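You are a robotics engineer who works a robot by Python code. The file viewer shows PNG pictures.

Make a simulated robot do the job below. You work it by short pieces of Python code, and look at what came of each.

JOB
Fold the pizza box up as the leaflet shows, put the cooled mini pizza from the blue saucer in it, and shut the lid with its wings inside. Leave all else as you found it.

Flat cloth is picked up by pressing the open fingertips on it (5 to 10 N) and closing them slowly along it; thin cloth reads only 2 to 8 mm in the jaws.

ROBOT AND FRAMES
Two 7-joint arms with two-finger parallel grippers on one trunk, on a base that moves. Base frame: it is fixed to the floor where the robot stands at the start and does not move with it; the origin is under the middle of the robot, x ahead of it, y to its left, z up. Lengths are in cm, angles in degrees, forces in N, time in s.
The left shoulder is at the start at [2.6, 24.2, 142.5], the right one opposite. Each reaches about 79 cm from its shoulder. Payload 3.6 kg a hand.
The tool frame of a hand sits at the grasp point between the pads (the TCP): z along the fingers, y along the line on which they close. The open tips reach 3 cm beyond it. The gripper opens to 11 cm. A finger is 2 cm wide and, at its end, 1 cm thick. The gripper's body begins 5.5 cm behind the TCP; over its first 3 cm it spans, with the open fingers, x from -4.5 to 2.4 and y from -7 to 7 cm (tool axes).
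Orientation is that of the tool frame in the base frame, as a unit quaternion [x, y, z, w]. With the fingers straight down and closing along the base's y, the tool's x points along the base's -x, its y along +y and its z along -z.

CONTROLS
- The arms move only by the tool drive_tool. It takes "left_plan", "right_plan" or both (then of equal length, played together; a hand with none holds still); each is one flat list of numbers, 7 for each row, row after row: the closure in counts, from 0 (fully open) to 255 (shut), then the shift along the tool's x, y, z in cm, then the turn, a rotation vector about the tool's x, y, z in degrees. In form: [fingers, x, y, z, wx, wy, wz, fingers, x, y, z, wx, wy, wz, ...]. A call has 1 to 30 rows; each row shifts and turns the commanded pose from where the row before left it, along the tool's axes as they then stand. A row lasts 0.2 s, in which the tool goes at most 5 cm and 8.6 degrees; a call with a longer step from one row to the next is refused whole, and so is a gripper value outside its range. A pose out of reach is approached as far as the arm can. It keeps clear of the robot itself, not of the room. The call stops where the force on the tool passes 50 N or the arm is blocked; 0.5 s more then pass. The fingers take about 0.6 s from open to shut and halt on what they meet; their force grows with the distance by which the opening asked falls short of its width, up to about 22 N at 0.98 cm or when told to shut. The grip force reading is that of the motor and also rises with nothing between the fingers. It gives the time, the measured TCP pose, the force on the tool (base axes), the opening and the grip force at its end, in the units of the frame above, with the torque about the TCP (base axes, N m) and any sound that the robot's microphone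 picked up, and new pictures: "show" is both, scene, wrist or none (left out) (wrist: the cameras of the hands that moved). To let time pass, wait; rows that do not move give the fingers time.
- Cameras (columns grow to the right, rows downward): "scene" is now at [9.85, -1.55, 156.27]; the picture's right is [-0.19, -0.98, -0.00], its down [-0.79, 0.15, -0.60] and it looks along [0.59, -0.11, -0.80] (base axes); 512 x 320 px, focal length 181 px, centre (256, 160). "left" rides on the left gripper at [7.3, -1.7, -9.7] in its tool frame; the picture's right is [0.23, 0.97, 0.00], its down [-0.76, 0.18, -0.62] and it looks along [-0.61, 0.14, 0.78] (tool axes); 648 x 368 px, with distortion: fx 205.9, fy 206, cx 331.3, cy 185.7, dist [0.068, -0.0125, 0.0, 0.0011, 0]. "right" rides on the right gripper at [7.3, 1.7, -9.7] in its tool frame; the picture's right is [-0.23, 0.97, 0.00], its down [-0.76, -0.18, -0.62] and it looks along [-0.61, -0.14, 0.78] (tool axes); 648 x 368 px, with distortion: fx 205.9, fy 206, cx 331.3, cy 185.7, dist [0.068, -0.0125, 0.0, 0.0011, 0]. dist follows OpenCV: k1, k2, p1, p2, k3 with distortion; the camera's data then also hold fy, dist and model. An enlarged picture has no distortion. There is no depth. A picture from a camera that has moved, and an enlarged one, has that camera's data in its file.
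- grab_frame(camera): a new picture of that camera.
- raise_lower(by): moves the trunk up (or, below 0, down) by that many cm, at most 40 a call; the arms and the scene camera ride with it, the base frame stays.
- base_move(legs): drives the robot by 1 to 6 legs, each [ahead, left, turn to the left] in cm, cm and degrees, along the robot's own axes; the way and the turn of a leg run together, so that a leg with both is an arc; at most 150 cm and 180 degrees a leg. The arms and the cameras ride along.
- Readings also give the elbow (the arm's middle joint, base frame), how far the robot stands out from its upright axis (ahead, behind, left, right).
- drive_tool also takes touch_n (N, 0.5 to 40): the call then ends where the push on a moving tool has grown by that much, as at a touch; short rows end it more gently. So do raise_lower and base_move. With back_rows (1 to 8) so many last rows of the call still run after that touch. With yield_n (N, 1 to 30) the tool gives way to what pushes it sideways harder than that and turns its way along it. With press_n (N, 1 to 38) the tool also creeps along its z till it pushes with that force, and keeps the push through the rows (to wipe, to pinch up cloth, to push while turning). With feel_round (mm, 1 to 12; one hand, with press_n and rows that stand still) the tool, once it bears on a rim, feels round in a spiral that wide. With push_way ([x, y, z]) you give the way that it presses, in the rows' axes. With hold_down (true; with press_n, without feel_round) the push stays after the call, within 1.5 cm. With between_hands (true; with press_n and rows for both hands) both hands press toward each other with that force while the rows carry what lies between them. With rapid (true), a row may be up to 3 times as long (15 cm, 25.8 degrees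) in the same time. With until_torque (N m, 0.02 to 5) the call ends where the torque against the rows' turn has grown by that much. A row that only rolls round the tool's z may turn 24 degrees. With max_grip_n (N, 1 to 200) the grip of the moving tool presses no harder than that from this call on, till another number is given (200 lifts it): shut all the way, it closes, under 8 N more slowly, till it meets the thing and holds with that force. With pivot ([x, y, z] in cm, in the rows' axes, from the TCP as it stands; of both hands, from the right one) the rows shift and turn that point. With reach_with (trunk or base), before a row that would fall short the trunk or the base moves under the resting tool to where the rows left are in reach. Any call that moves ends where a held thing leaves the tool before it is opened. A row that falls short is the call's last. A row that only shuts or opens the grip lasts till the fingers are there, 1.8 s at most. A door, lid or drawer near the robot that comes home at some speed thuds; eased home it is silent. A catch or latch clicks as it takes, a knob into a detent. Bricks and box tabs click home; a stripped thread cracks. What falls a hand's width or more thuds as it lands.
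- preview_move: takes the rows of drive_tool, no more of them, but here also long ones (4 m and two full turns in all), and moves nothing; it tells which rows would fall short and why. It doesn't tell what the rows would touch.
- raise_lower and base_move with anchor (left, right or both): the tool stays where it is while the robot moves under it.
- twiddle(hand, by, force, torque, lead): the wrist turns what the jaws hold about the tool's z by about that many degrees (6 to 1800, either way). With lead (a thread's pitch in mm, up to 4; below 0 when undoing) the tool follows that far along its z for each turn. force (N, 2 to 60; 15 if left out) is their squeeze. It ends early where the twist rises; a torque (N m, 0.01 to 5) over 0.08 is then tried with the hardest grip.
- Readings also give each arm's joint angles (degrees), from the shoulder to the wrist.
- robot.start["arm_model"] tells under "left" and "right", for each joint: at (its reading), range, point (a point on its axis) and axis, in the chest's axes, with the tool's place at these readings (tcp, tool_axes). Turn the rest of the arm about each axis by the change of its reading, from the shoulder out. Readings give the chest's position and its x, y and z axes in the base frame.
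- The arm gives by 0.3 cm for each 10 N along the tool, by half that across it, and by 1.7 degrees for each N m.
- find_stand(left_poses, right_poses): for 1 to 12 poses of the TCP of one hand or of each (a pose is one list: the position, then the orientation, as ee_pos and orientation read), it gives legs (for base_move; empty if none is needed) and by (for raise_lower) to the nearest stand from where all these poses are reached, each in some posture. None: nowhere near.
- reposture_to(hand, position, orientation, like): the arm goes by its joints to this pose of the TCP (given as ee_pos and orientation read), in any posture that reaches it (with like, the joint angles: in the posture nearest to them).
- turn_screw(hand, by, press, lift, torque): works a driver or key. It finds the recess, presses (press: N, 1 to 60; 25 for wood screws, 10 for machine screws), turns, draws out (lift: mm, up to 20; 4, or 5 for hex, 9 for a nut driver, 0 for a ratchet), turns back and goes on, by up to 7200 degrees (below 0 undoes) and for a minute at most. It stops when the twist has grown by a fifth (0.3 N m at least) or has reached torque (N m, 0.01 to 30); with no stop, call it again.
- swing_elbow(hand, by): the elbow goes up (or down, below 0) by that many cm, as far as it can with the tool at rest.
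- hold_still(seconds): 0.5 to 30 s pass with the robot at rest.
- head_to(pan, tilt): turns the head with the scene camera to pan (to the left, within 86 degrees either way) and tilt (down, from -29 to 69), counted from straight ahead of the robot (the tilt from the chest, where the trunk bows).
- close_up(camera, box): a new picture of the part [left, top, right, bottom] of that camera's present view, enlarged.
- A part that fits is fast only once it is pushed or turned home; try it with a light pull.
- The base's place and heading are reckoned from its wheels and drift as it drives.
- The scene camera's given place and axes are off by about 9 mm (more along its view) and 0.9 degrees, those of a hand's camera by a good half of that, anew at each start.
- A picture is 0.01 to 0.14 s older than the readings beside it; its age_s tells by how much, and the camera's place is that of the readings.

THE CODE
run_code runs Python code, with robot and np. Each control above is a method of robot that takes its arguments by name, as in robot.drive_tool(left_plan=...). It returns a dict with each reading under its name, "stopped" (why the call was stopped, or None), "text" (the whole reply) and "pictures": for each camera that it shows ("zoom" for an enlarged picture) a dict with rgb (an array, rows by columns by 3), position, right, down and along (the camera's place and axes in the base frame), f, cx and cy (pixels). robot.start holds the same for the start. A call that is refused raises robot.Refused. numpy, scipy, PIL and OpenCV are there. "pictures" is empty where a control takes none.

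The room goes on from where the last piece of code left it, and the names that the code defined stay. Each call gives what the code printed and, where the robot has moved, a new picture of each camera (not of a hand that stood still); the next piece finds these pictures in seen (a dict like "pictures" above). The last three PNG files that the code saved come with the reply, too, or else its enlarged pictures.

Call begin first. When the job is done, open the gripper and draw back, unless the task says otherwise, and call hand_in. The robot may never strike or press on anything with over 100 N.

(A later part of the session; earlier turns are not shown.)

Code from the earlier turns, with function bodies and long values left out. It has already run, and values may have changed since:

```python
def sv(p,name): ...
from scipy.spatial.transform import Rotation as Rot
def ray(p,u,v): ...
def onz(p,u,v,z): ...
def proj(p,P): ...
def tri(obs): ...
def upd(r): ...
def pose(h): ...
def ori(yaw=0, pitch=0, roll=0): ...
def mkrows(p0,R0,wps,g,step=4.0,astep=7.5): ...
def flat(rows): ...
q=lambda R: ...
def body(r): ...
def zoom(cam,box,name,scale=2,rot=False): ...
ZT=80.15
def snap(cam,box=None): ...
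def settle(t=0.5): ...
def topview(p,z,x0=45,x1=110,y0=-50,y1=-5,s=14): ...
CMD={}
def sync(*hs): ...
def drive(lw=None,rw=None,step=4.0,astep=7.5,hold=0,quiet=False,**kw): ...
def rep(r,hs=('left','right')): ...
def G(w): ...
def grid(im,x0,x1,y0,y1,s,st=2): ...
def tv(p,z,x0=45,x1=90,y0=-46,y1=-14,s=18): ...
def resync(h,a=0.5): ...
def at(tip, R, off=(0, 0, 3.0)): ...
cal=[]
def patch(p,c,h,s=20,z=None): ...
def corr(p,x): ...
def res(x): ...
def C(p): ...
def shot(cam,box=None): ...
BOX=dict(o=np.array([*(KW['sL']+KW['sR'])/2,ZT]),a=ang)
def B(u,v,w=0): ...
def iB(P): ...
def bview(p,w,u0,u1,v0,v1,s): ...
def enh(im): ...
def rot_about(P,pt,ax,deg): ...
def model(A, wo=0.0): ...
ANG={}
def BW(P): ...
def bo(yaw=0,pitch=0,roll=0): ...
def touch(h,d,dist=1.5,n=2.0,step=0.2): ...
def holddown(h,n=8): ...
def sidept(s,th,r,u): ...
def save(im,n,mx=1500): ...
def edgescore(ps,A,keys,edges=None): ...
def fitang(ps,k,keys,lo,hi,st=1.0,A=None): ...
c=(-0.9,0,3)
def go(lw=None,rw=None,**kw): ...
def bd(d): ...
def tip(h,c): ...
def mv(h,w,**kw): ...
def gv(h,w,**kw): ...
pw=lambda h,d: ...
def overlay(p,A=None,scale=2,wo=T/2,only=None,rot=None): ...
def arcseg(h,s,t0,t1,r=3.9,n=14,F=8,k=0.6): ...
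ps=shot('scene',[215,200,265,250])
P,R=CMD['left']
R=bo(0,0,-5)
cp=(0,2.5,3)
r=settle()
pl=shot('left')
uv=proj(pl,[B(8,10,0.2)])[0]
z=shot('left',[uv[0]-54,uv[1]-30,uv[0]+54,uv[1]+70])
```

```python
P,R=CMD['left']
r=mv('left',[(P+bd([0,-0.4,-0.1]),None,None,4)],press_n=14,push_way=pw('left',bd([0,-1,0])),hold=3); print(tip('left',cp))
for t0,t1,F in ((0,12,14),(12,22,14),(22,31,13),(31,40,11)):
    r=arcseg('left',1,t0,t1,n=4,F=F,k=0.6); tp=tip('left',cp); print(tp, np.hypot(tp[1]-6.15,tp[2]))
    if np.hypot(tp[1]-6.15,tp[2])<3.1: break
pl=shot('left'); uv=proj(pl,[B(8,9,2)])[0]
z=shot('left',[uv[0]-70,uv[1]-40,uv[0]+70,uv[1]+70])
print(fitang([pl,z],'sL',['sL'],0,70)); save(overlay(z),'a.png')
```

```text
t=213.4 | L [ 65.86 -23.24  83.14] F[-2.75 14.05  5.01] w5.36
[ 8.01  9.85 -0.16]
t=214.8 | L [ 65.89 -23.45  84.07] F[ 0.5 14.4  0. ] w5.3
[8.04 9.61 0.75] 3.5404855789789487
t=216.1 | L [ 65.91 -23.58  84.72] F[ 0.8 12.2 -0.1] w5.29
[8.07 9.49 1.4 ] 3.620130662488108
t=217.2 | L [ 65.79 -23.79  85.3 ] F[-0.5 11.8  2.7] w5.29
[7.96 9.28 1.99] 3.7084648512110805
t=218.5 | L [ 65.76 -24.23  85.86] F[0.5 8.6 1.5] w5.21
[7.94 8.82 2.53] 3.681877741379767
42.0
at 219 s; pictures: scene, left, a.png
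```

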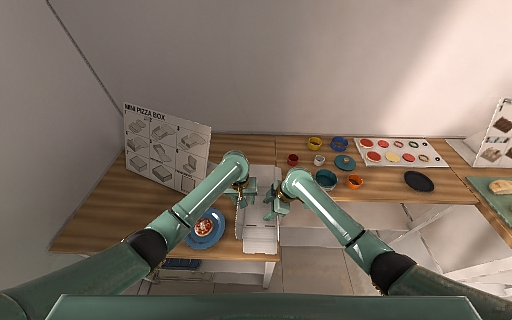

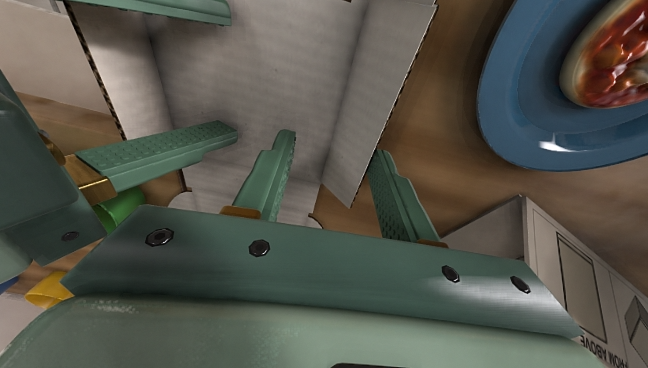

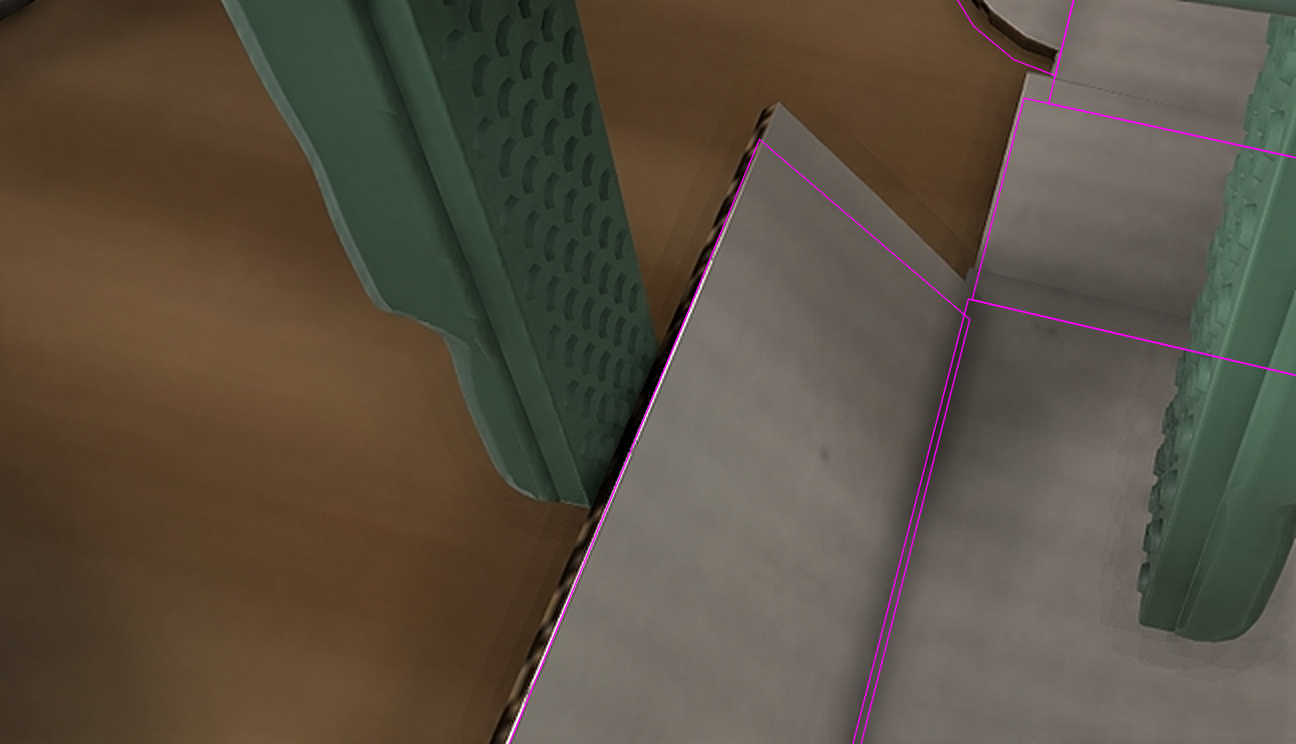

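```python
P,R=CMD['left']
r=mv('left',[(P+bd([0,-0.8,0.35]),None)],step=0.2,hold=2); print(tip('left',cp))
pl=shot('left'); print(fitang([pl],'sL',['sL'],30,80))
sync('left'); P,R=CMD['left']
go([(P+bd([0,1.2,-0.3]),None),(P+bd([0,3.0,0]),None),(P+bd([0,3.0,3.5]),None)],None,step=0.7,hold=1)
def fitbox(ps,keys,rng=0.6,arng=2.0,A=None):
    A=ANG if A is None else A
    o0=BOX['o'].copy(); a0=BOX['a']; piv=np.array([6.,0,0]); c0=B(*piv)
    def setb(x):
        BOX['a']=a0+x[2]; BOX['o']=c0+[x[0],x[1],0]-bd(piv)
    def f(x): setb(x); return edgescore(ps,A,keys)
    best=np.zeros(3); 
    for st,n,ast in ((rng/3,3,arng/2),(rng/9,2,arng/5),(rng/25,2,arng/12)):
        for it in range(2):
            cand=[best+[i*st,j*st,0] for i in range(-n,n+1) for j in range(-n,n+1)]; best=cand[np.argmax([f(x) for x in cand])]
            cand=[best+[0,0,k*ast] for k in range(-2,3)]; best=cand[np.argmax([f(x) for x in cand])]
    setb(best); print('box shift',best,BOX)
ps=shot('scene',[220,195,300,260]); pl=shot('left')
fitbox([ps],['slotL','slotR','f','i'])
print(fitang([pl,ps],'sL',['sL','eL'],5,50)); save(overlay(ps),'a.png')
```

```text
t=220.2 | L [ 65.79 -25.32  86.21] F[-0.22  5.9   2.63] w5.13
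[7.99 7.71 2.87]
66.0
t=222.7 | L [ 65.83 -22.27  89.48] F[-1.1  0.5 -0.2] w5.03
box shift [ 0.24  0.   -0.17] {'o': array([ 57.92, -30.58,  80.15]), 'a': np.float64(-1.4666666666666668)}
40.0
at 223 s; pictures: scene, left, a.png
```

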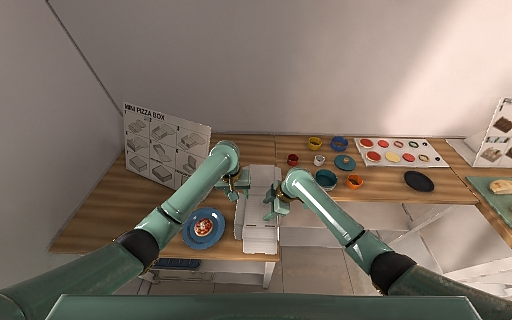

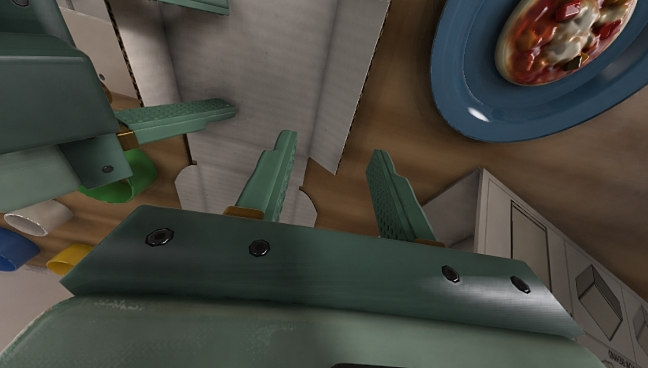

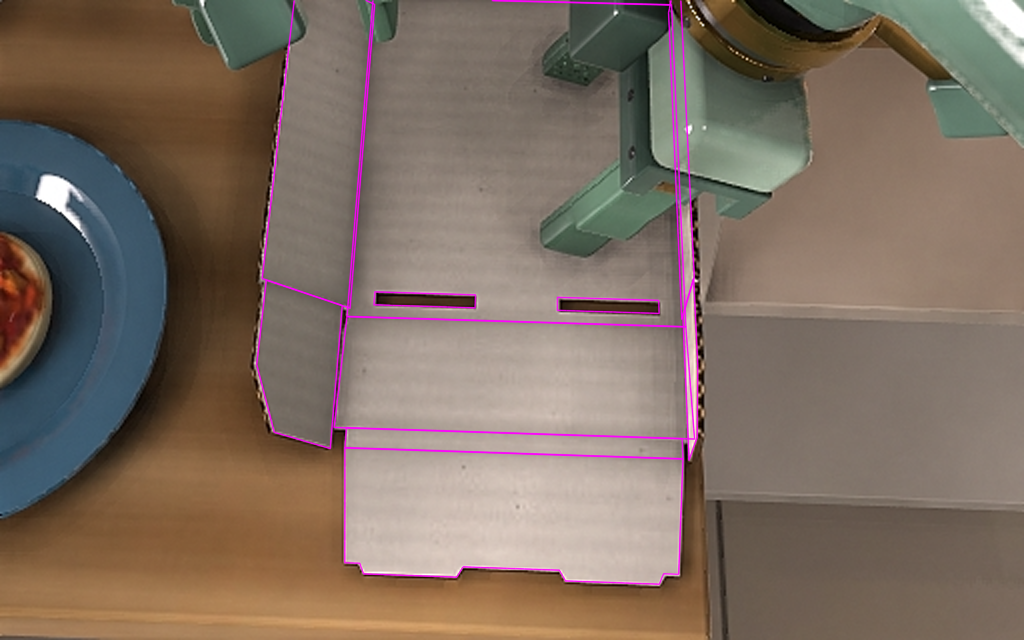

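```python
R=bo(-90,30,0); u=4.0
go([(at(B(u,11,6),R,c),R,255),(at(B(u,10.2,1.7),R,c),R)],None,hold=1)
w=[(at(sidept(1,t,3.0,u),R,c),R) for t in (40,55,70,85,100,112,122,131,138)]
r=drive(w,None,step=0.6,hold=3); print(tip('left',c))
p1=shot('scene',[220,185,300,260]); pr1=shot('right')
r=drive([(at(sidept(1,t,3.0,u),R,c),R) for t in (125,110,95,80)]+[(at(B(u,10,4.0),R,c),R)],None,step=0.7,hold=3)
p2=shot('scene',[220,185,300,260]); pl2=shot('left'); pr2=shot('right')
a1=fitang([p1,pr1],'sL',['sL','eL'],115,150); o1=overlay(p1,only=['sL','eL','base'])
print(a1,fitang([p2,pl2,pr2],'sL',['sL','eL'],60,110))
save(np.hstack([o1,overlay(p2,only=['sL','eL','base'])]),'a.png')
```

```text
t=226.3 | L [ 62.41 -18.46  84.07] F[-0.4 -1.  -1. ] w0.0
t=230.1 | L [ 61.83 -24.24  84.57] F[-0.99  3.93  3.67] w0.0
[3.76 4.16 2.27]
t=233.2 | L [ 62.24 -18.32  86.24] F[0.05 0.22 0.36] w0.0
133.0 89.0
at 233 s; pictures: scene, left, a.png
```

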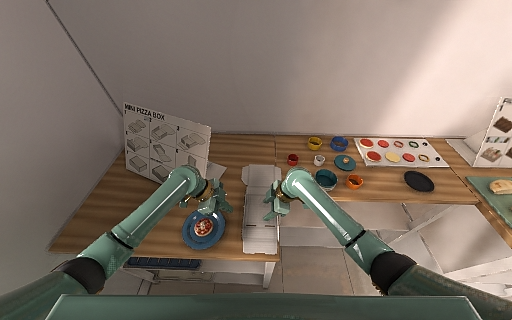

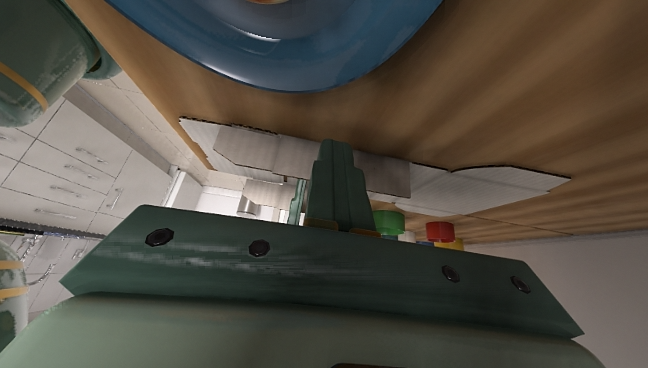

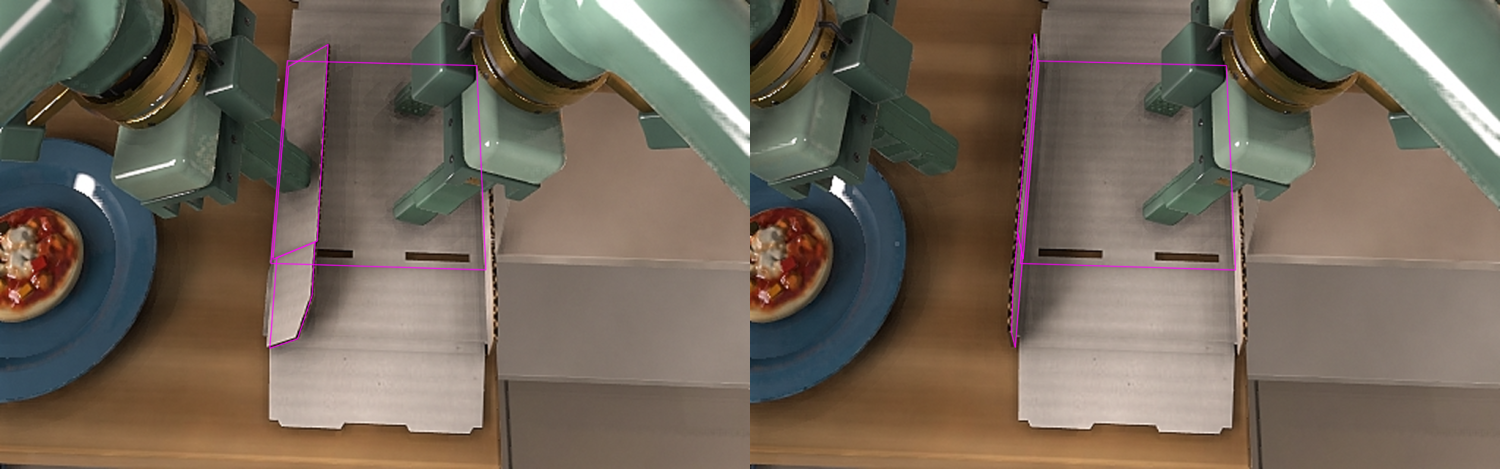

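```python
FP=np.array([[sx*hx,sy*hy,z] for z,hx,hy in ((3,0.9,0.8),(2.6,0.97,0.95),(1.2,1.0,1.05),(1.0,1.0,1.35),(0,1.0,1.45),(-1,1.05,1.5)) for sx in(1,-1) for sy in (1,-1)])
RB=lambda:Rot.from_euler('z',BOX['a'],degrees=True)
def earpose(s,phi,R,r=3.6,w=0.9,wtop=3.8):
    t=np.radians(phi); d=np.array([-np.cos(t),-s*np.sin(t),0]); n=np.array([-np.sin(t),s*np.cos(t),0])
    Q=(RB().inv()*R).apply(FP-[0,0,3]); Q=Q[Q[:,2]+w<wtop+0.3]
    off=0.125-(Q@n).min()
    return at(B(*(np.array([-.38,s*6.15,w])+r*d+off*n)),R)
R=Rot.from_euler('y',-15,degrees=True)*bo(-90,10,0); print(R.apply([0,0,1]))
go([(at(B(-2,10,5),R),R),(earpose(1,-12,R,w=2.5),R),(earpose(1,-10,R),R)],None,hold=1)
r=drive([(earpose(1,t,R),R) for t in (0,15,30,45,60,75,90,105,120,132)],None,step=0.8,hold=3)
p1=shot('scene',[220,195,300,260]); pr1=shot('right');pl1=shot('left')
r=drive([(earpose(1,t,R),R) for t in (115,95,75,60)]+[(earpose(1,55,R,w=5),R)],None,step=0.8,hold=3)
p2=shot('scene',[220,195,300,260]); pl2=shot('left'); pr2=shot('right')
a1=fitang([p1,pr1,pl1],'eL',['eL'],100,150); o1=overlay(p1,only=['sL','eL','base'])
print(a1,fitang([p2,pl2,pr2],'eL',['eL'],50,120))
save(np.hstack([o1,overlay(p2,only=['sL','eL','base'])]),'a.png')
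```

```text
[ 0.25 -0.17 -0.95]
t=234.8 | L [ 53.57 -22.13  84.1 ] F[1.  0.1 1.1] w0.0
t=238.7 | L [ 57.81 -27.64  83.83] F[-0.5  -0.03 -0.36] w0.0
Traceback (most recent call last):
  File "code48", line 12, in <module>
    r=drive([(earpose(1,t,R),R) for t in (115,95,75,60)]+[(earpose(1,55,R,w=5),R)],None,step=0.8,hold=3)
                                                           ~~~~~~~^^^^^^^^^^^^
  File "code48", line 6, in earpose
    off=0.125-(Q@n).min()
              ~~~~~~~~~^^
ValueError: zero-size array to reduction operation minimum which has no identity
at 239 s; pictures: scene, left, 293_zoom.png
```

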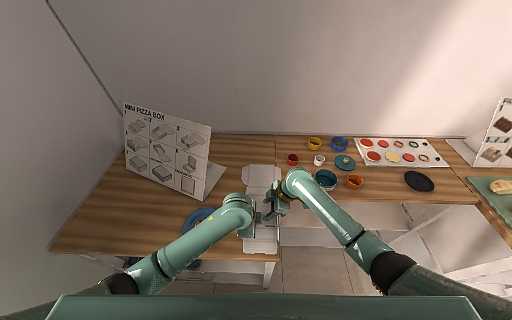

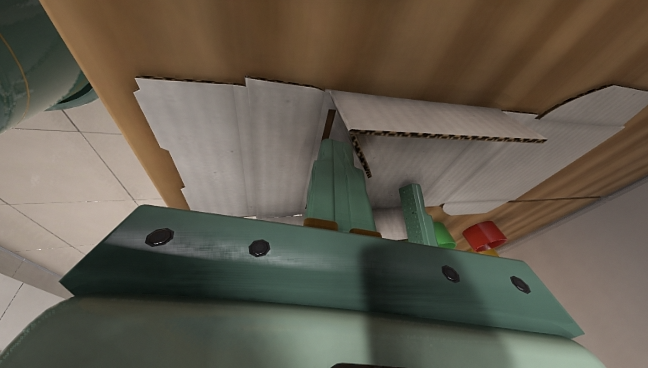

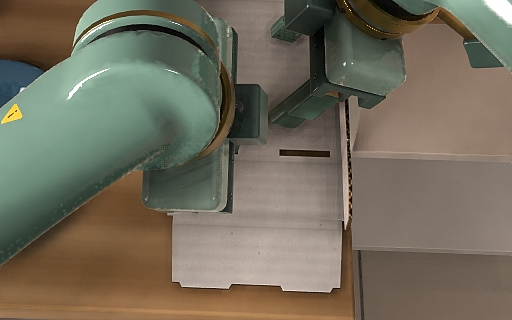

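```python
a1=fitang([pr1,pl1],'eL',['eL'],90,150); o1=overlay(pl1,only=['sL','eL','base'],scale=1.5)
r=drive([(earpose(1,t,R),R) for t in (115,95,75,60)]+[(earpose(1,55,R)+[0,0,4.5],R),(at(B(-1,14,7),R),R)],None,step=0.9,hold=2)
p2=shot('scene',[220,195,300,260]); pl2=shot('left'); pr2=shot('right')
print(a1,fitang([p2,pl2,pr2],'eL',['eL'],50,120))
save(o1,'a.png');save(overlay(p2,only=['sL','eL','base','sR','eR']),'b.png')
```

```text
t=244.4 | L [ 56.46 -16.05  89.75] F[ 0.34  0.42 -0.23] w0.0
128.0 85.0
at 244 s; pictures: scene, left, a.png, b.png
```

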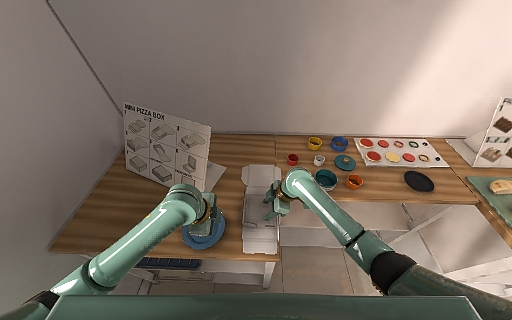

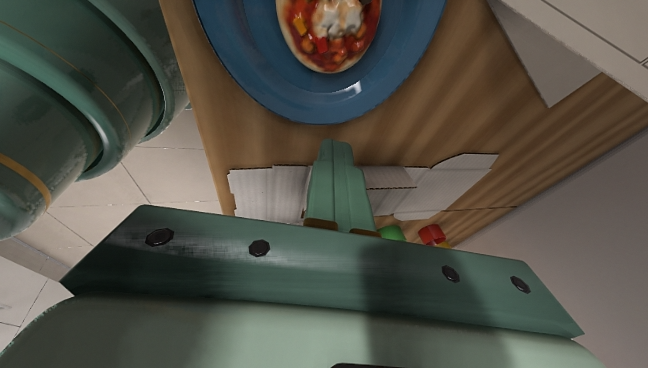

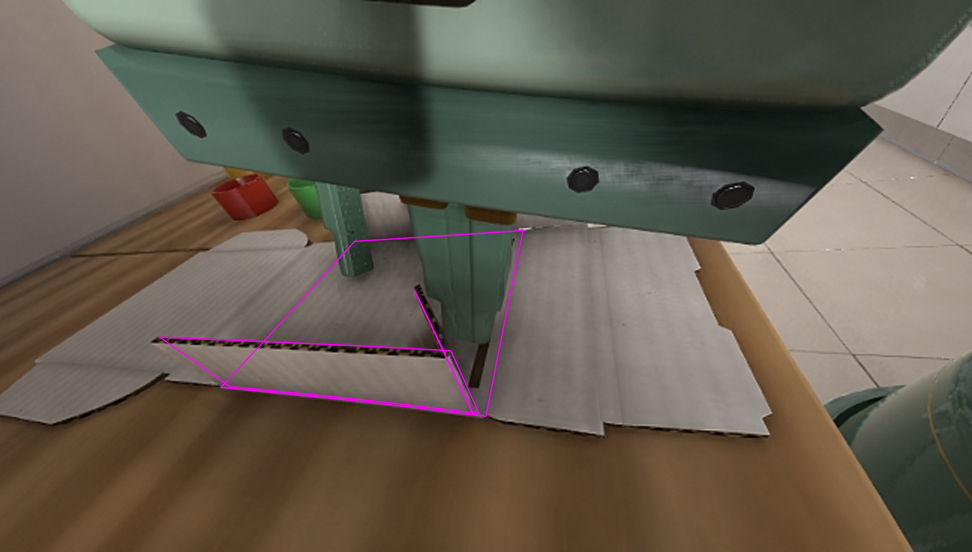

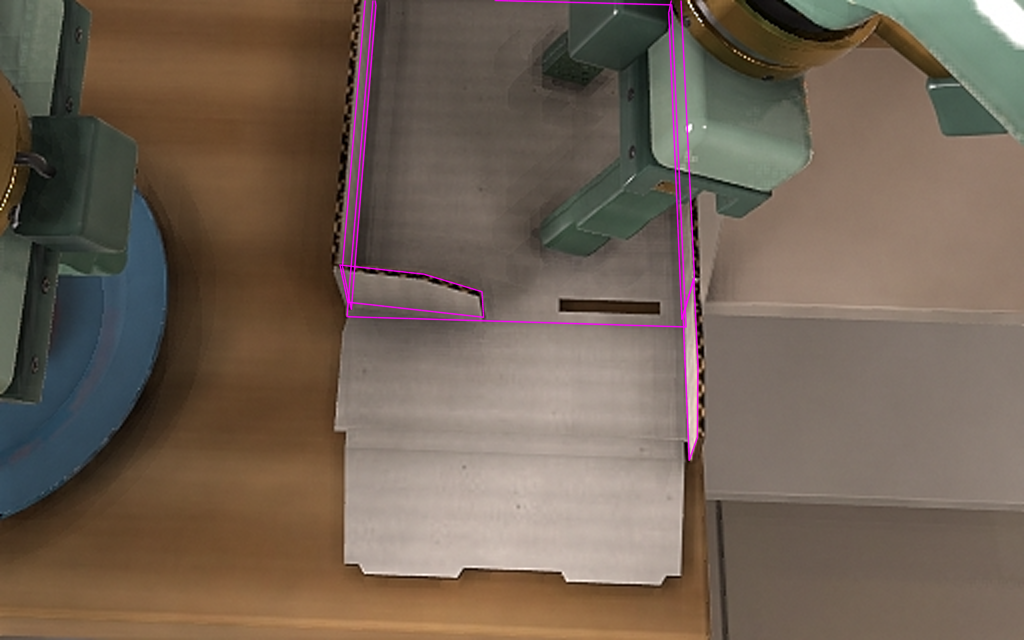

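```python
def release(h,up=2.5):
    sync(h); P,R=CMD[h]; mv(h,[(P+[0,0,up+0.8],None)],step=1.0,hold=1,quiet=True); sync(h)
def hold_at(h,P,R,g,F,c=(0.9,0,3),above=6):
    gv(h,[(at(P+[0,0,above],R,c),R,g),(at(P+[0,0,0.8],R,c),R)],hold=1,quiet=True)
    touch(h,[0,0,-1]); print('touch',h,tip(h,c)); return holddown(h,F)
release('right',6)
Rr=Rot.from_euler('y',-15,degrees=True)*bo(90,10,0)
go(None,[(at(B(-2,-11,6),Rr),Rr,255)])
Rl=bo(-90,25,0)
go([(at(B(4,11,7),Rl),Rl)],None)
hold_at('left',B(6.5,2.5,0.25),Rl,G(6),15)
go(None,[(earpose(-1,-12,Rr,w=2.5),Rr),(earpose(-1,-10,Rr),Rr)],hold=1)
r=drive(None,[(earpose(-1,t,Rr),Rr) for t in (0,15,30,45,60,75,90,105,120,133)],step=0.8,hold=3)
pr1=shot('right');pl1=shot('left')
a1=fitang([pr1,pl1],'eR',['eR'],90,150); o1=overlay(pr1,only=['sR','eR','base'],scale=1.5)
r=drive(None,[(earpose(-1,t,Rr),Rr) for t in (115,95,75,60)]+[(earpose(-1,55,Rr)+[0,0,4.5],Rr),(at(B(-1,-14,7),Rr),Rr)],step=0.9,hold=2)
p2=shot('scene',[220,195,300,260]); pl2=shot('left'); pr2=shot('right')
print(a1,fitang([p2,pl2,pr2],'eR',['eR'],50,120))
save(o1,'a.png');save(overlay(p2,only=['sL','eL','base','sR','eR']),'b.png')
```

```text
!! right off by 1.01
t=247.6 | R [ 54.84 -41.99  89.19] F[ 0.2 -1.1 -0.8] w0.0
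t=248.7 | L [ 62.12 -18.32  89.85] F[-0.1 -0.4 -0.6] w0.0
t=252.4 | L [ 64.57 -27.84  83.49] F[ 0.8 -0.4  0.9] w5.96
   > stopped in row 6 (left hand): the force on the tool changed by as much as was asked; the commanded pose now lies on the row's line, as far along as the tool got
touch left [6.59 2.45 0.24]
t=253.6 | L [ 64.57 -27.82  83.45] F[-1.23  0.06 11.71] w5.96
t=255.6 | R [ 53.19 -38.99  83.84] F[-0.5  0.4  0. ] w0.0
t=259.6 | R [ 57.98 -33.5   84.16] F[-1.02  0.18 -0.05] w0.0
t=265.3 | R [ 55.63 -45.13  90.15] F[ 0.09 -0.64 -0.09] w0.0
129.0 86.0
at 265 s; pictures: scene, right, left, a.png, b.png
```

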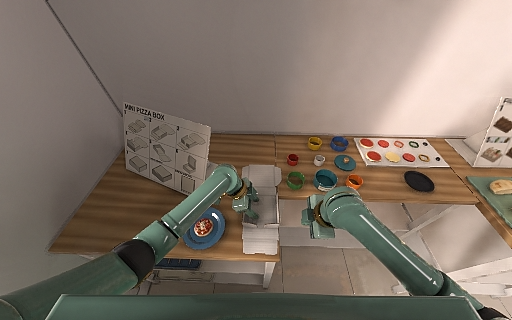

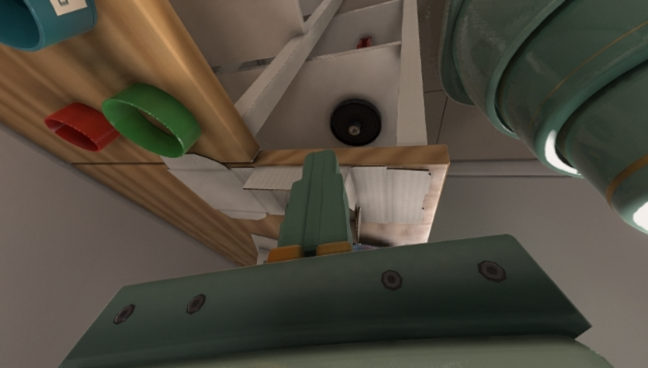

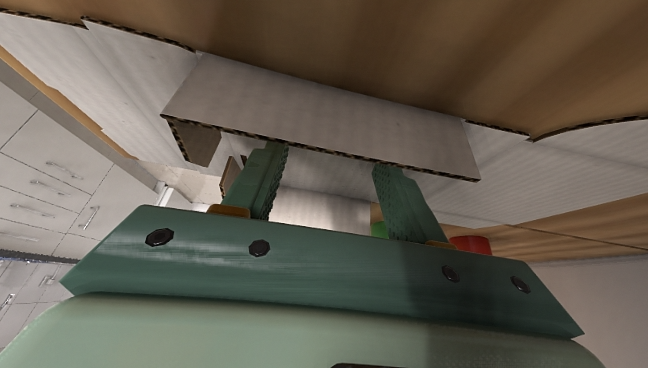

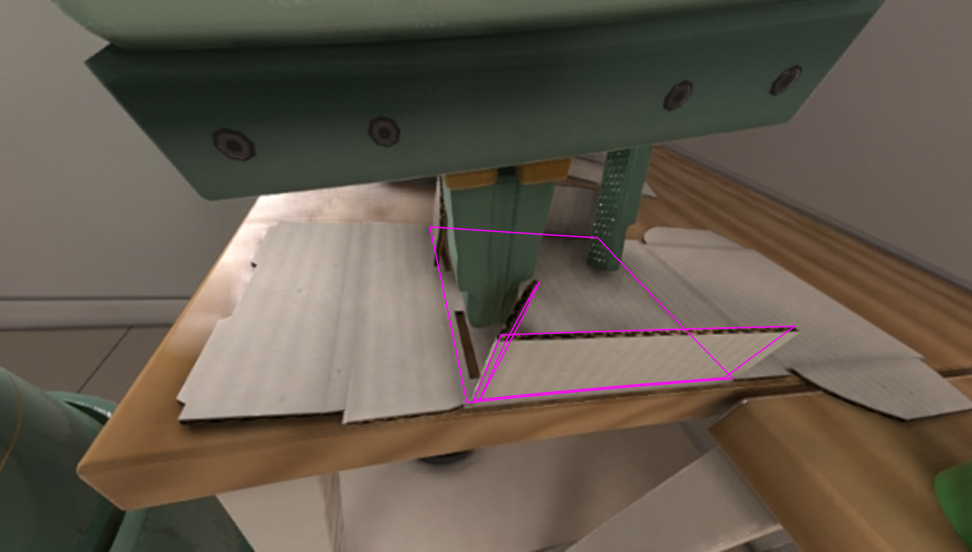

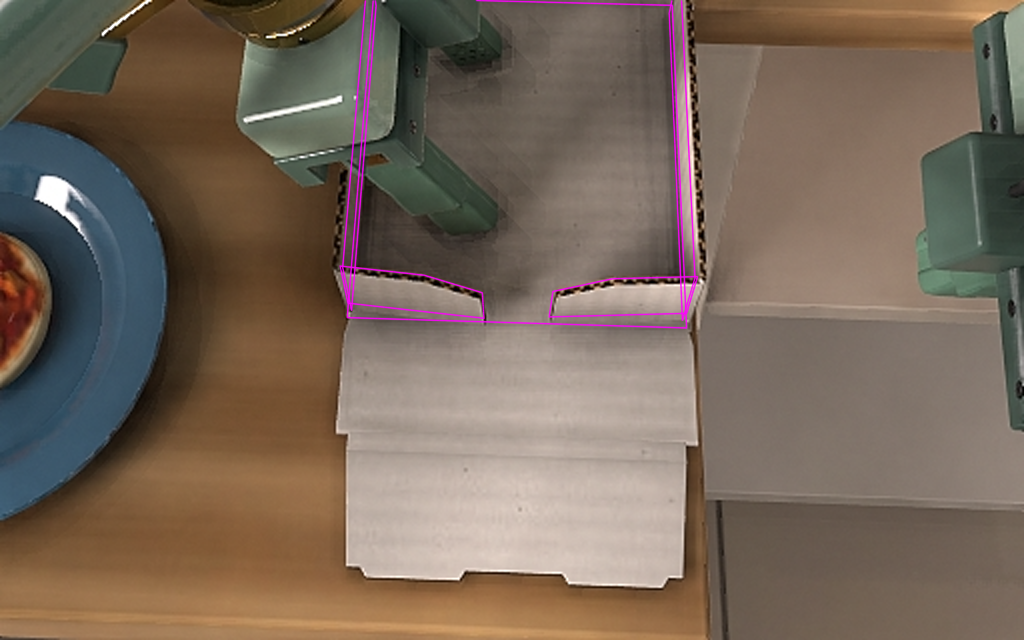

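```python
release('left',6)
go([([54,-10,97],bo(-60,15,0))],[([54,-52,96],bo(60,10,0))],hold=1)
ps=shot('scene',[185,140,325,265])
save(tv(ps,ZT,44,96,-54,0,18),'a.png')
save(np.hstack([tv(C(cal[2]),ZT,64,96,-54,-34,20),tv(C(cal[10]),ZT,64,96,-54,-34,20),tv(C(cal[5]),ZT,64,96,-54,-34,20)]),'b.png')
```

```text
!! left off by 0.86
t=269.0 | L [ 54.29 -10.15  97.17] F[-0.2  0.  -0.7] w5.96 | R [ 53.83 -52.11  96.14] F[0.4 0.  0.3] w0.0
at 269 s; pictures: scene, right, left, a.png, b.png
```

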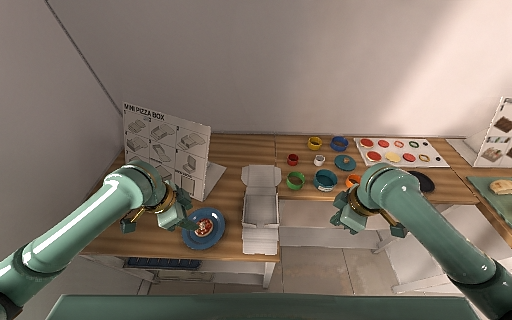

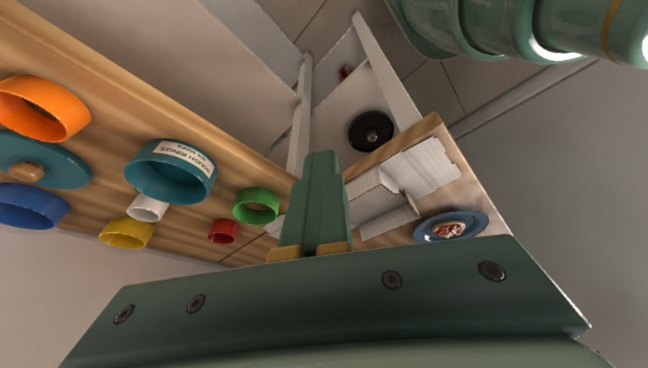

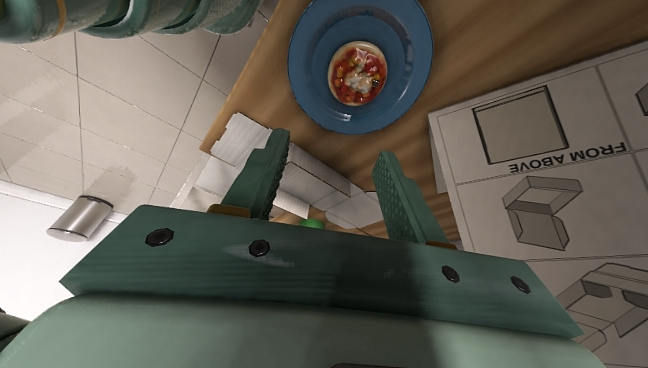

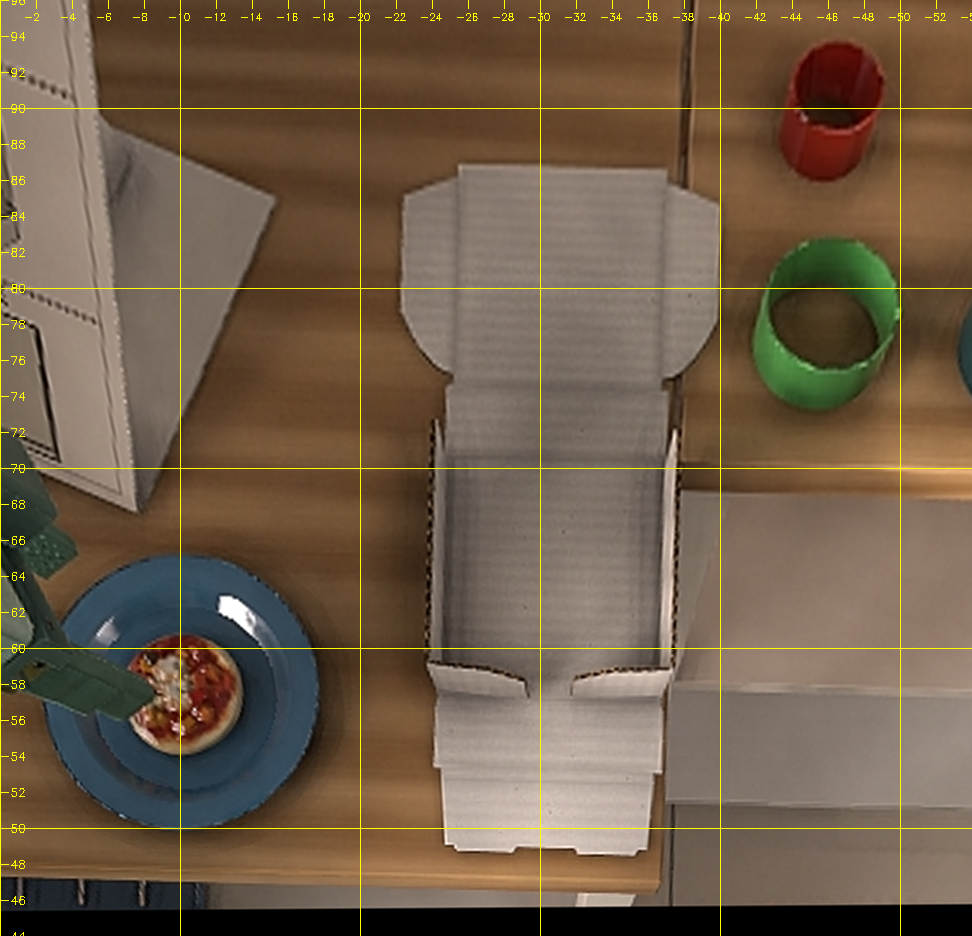

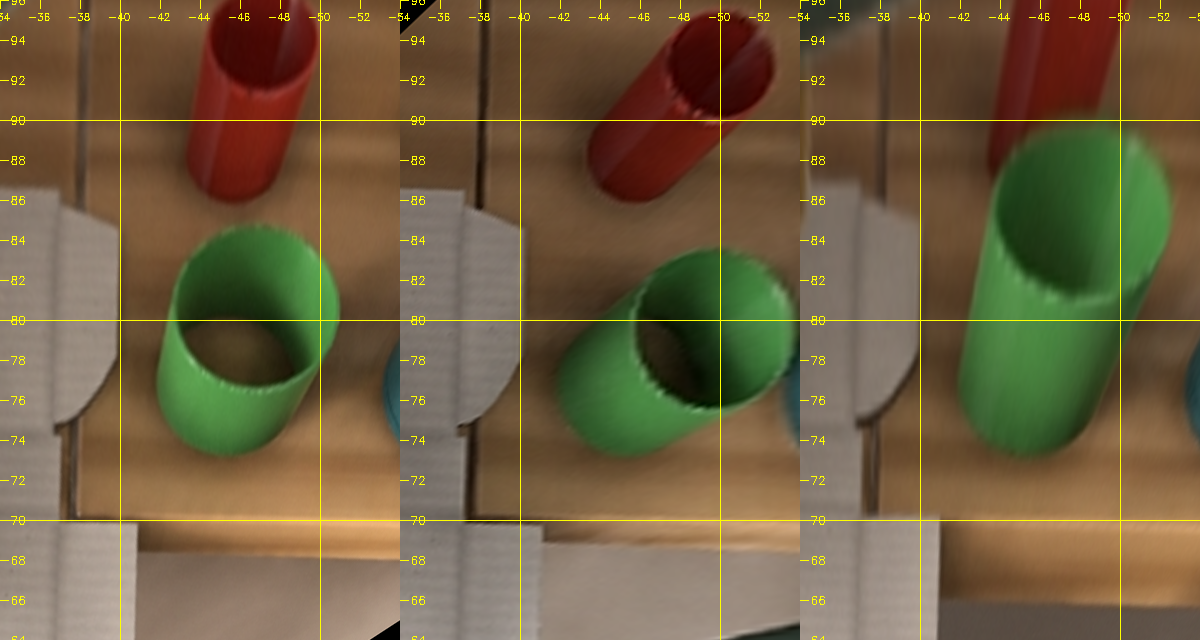

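```python
ps=shot('scene',[220,195,300,260]); fitbox([ps],['f','i','eL','eR'],0.4,1.0)
R=bo(0,0,0)
go(None,[(at(B(6,-6.35,7),R),R,G(3)),(at(B(6,-6.35,1.6),R),R)],hold=1)
r=drive(None,[(CMD['right'][0],None,255,5)],max_grip_n=10)
def movebox(h,dxy,da,piv,dz=0,step=0.8,**kw):
    P,R=CMD[h]; n=max(1,int(abs(da)/4)); w=[]
    for k in range(1,n+1):
        Q=Rot.from_euler('z',da*k/n,degrees=True); w.append((piv+Q.apply(P-piv)+np.array([dxy[0],dxy[1],dz])*k/n,Q*R))
    r=mv(h,w,step=step,hold=1,**kw)
    BOX['o']=piv+Q.apply(BOX['o']-piv)+[dxy[0],dxy[1],0]; BOX['a']+=da
    return r
movebox('right',[0,0],9,B(12,0,0))
r=drive(None,[(CMD['right'][0],None,G(3),4)],max_grip_n=200); sync('right')
go(None,[(CMD['right'][0]+[0,0,6],None),(at(B(-3,-12,7),bo(90,30,0)),bo(90,30,0),255)],hold=1)
ps=shot('scene',[220,185,310,265]); fitbox([ps],['f','i','eL','eR','b'],0.6,2.0); save(overlay(ps),'a.png')
```

```text
box shift [-0.1   0.02  0.  ] {'o': array([ 57.81, -30.57,  80.15]), 'a': np.float64(-1.4666666666666668)}
t=271.9 | R [ 63.97 -37.1   85.07] F[-0.2 -0.8  0.2] w3.0
t=274.5 | R [ 63.92 -37.11  85.12] F[-0.01 -0.16  0.61] w0.23
t=275.3 | R [ 64.97 -37.99  85.29] F[ 0.2 -0.1  1.3] w0.23
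t=276.4 | R [ 64.88 -38.11  84.94] F[ 0.18 -0.09  0.43] w3.02
t=279.8 | R [ 56.41 -45.95  89.79] F[ 0.3 -0.4  0.3] w0.02
box shift [ 0.11 -0.25 -0.17] {'o': array([ 58.02, -32.68,  80.15]), 'a': np.float64(7.366666666666666)}
at 280 s; pictures: scene, right, a.png
```

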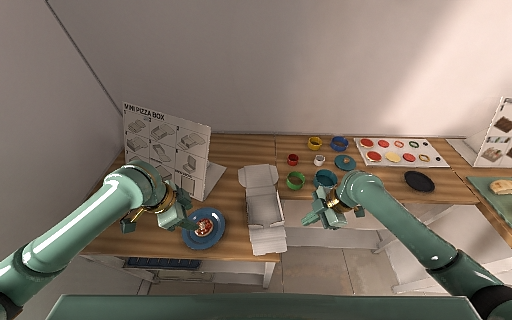

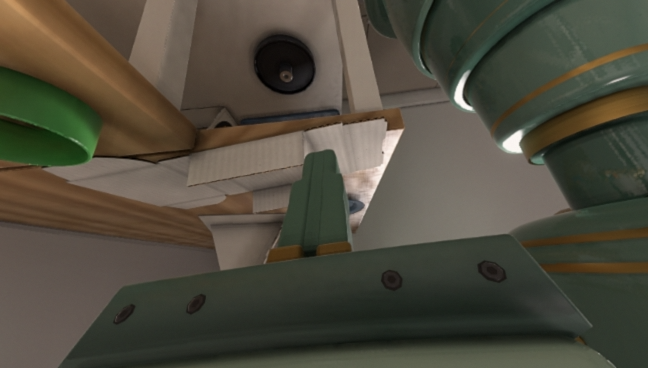

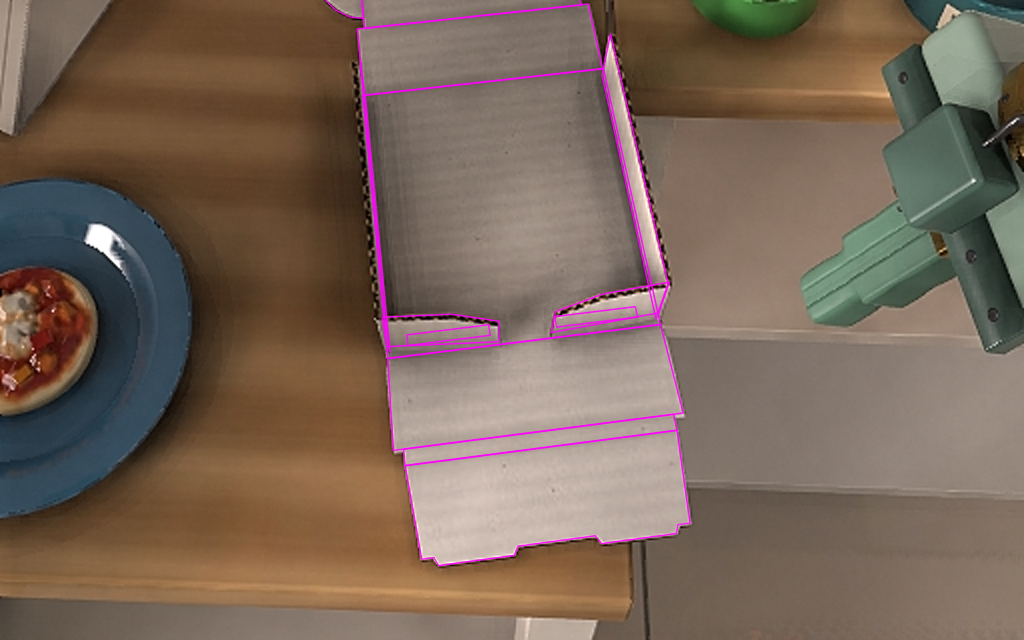

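```python
Rl=bo(-90,25,0)
go([(at(B(7,11,9),Rl),Rl,G(4))],None)
hold_at('left',B(8.6,2.0,0.25),Rl,G(4),25)
R=bo(90,40,0); c2=(-0.9,-0.9,3)
print('table edge',iB([52,-36.85,ZT]),iB([55,-36.95,ZT]))
go(None,[(at(B(-6.3,-9,4),R,c2),R),(at(B(-6.3,-8,-1.5),R,c2),R),(at(B(-6.3,-4.8,-1.5),R,c2),R)],hold=1); print(tip('right',c2))
save(overlay(shot('scene',[220,185,310,265])),'a.png')
```

```text
t=281.1 | L [ 63.34 -19.58  91.62] F[ 0.7  0.5 -0.8] w3.97
t=284.5 | L [ 66.3  -28.92  83.44] F[ 0.6 -0.8  1.7] w3.97
   > stopped in row 7 (left hand): the force on the tool changed by as much as was asked; the commanded pose now lies on the row's line, as far along as the tool got
touch left [8.69 2.21 0.19]
t=285.8 | L [ 66.3  -28.9   83.39] F[-2.22  3.18 19.24] w3.97
table edge [-6.5  -3.37  0.  ] [-3.54 -3.85  0.  ]
t=288.1 | R [ 52.18 -40.85  80.44] F[-0.2 -0.4  0.1] w0.02
[-5.93 -4.75 -1.44]
at 288 s; pictures: scene, right, left, a.png
```

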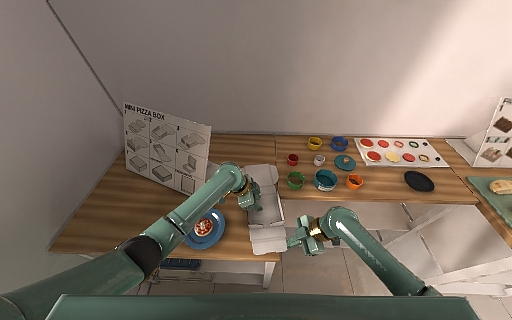

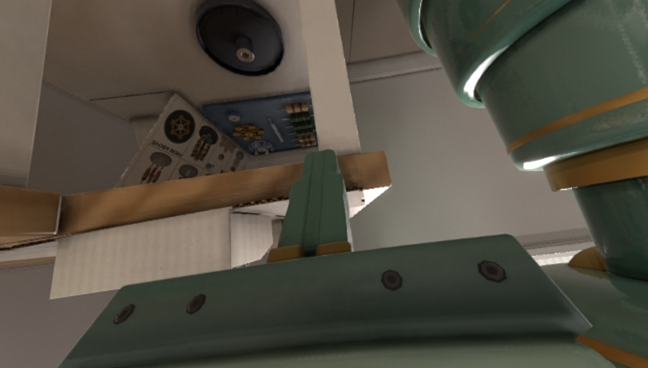

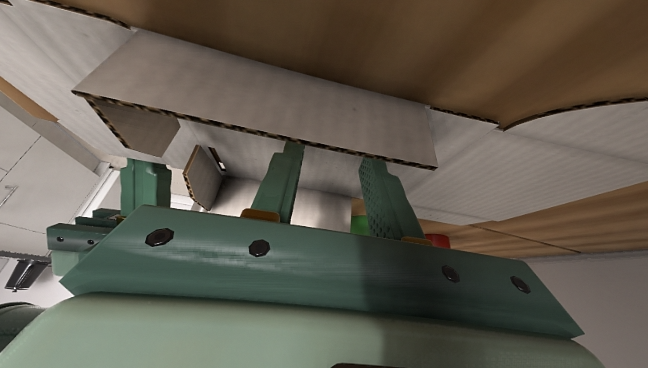

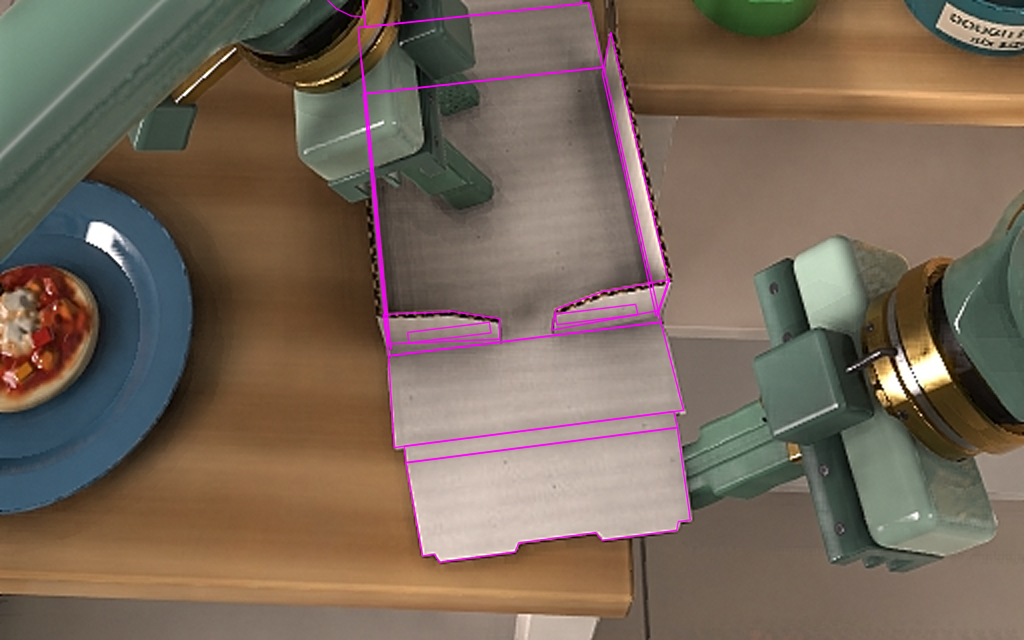

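```python
def Kp(th,r=5.6,v=-4.7):
    t=np.radians(th); return B(-.7-r*np.cos(t)-.125*np.sin(t),v,.125+r*np.sin(t)-.125*np.cos(t)-1.2)
r=drive(None,[(at(Kp(t),R,c2),R) for t in (0,10,20,30,40,50,60,66)],step=0.6,hold=2); print(tip('right',c2))
ps=shot('scene',[220,185,310,265]); pl=shot('left'); pr=shot('right')
ANG.update(t=5,i=5); print(fitang([ps,pl,pr],'f',['f','i'],35,80)); save(overlay(pl),'a.png'); save(overlay(ps),'b.png')
```

```text
t=291.5 | R [ 54.67 -40.58  85.85] F[-1.87 -0.84  0.11] w0.02
[-3.44 -4.78  4.  ]
61.0
at 292 s; pictures: scene, right, a.png, b.png
```

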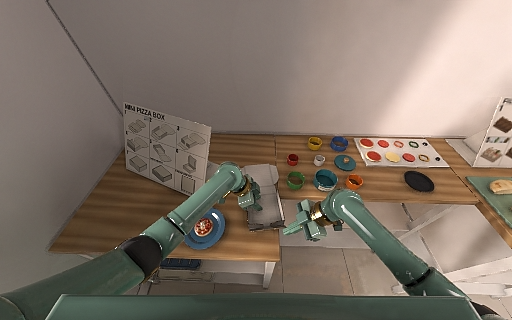

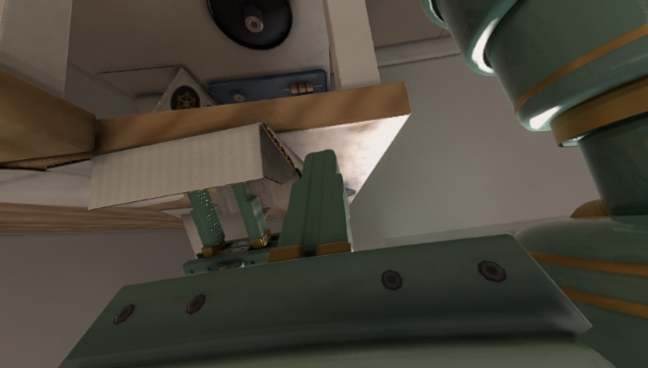

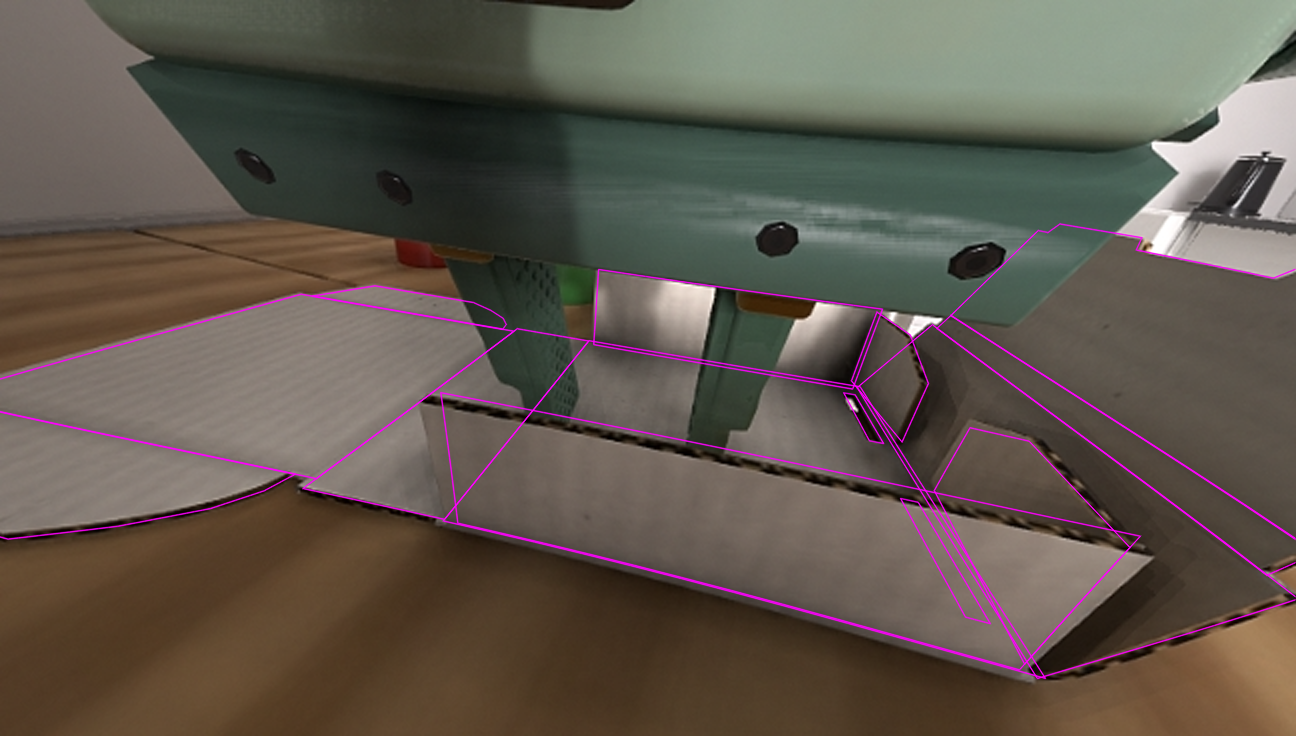

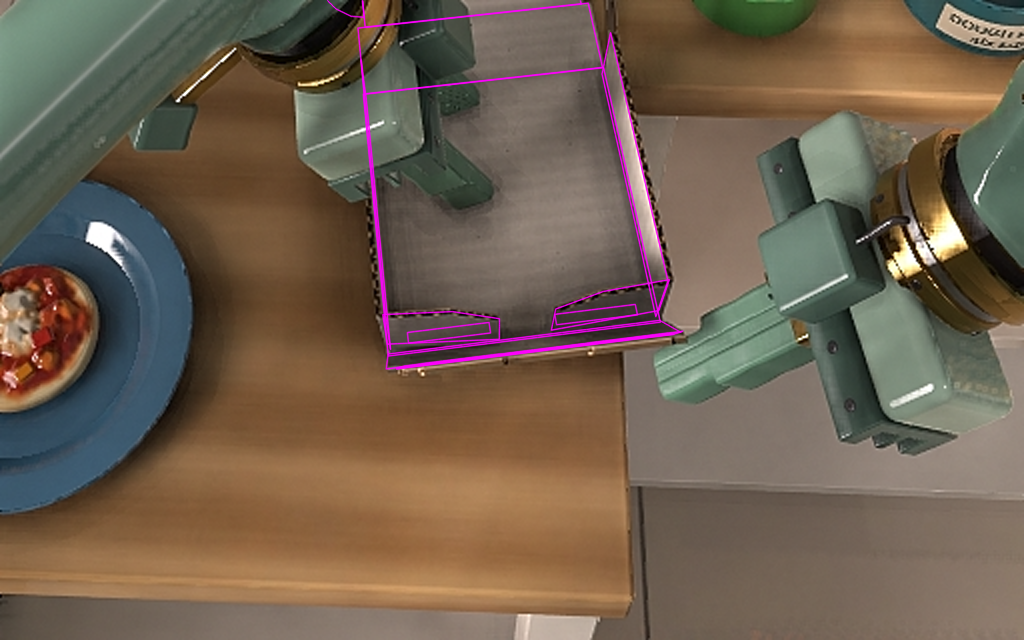

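```python
r=drive(None,[(at(Kp(t),R,c2),R) for t in (75,85,94)],step=0.5,hold=2); print(tip('right',c2))
ps=shot('scene',[220,185,310,265]); pl=shot('left'); pr=shot('right')
ANG.update(t=6,i=6,eL=90,eR=90); print(fitang([ps,pl,pr],'f',['f','i'],75,105)); save(overlay(pl),'a.png'); save(overlay(pr),'b.png')
def fork(u,w,psi,gap,v=-2.5):
    R=RB()*Rot.from_euler('y',-psi,degrees=True)*ori(90,5,0)
    return (at(B(u,v,w),R,(0,-gap/2,3)),R,G(gap))
P,Rq=CMD['right']
rows=mkrows(P,Rq,[fork(-8.5,6,20,3.1,-8),fork(-7.5,6,20,3.1),fork(-1.75,7.2,20,3.1),fork(2,4.6,20,3.1),fork(0.1,1.3,0,1)],255,step=20,astep=30)
print(robot.preview_move(right_plan=flat(rows))['text'])
```

```text
t=293.3 | R [ 57.25 -40.35  86.24] F[-1.85 -1.89 -0.24] w0.02
[-0.86 -4.89  4.38]
86.0
every row is in reach
at 293 s; pictures: scene, right, a.png, b.png
```

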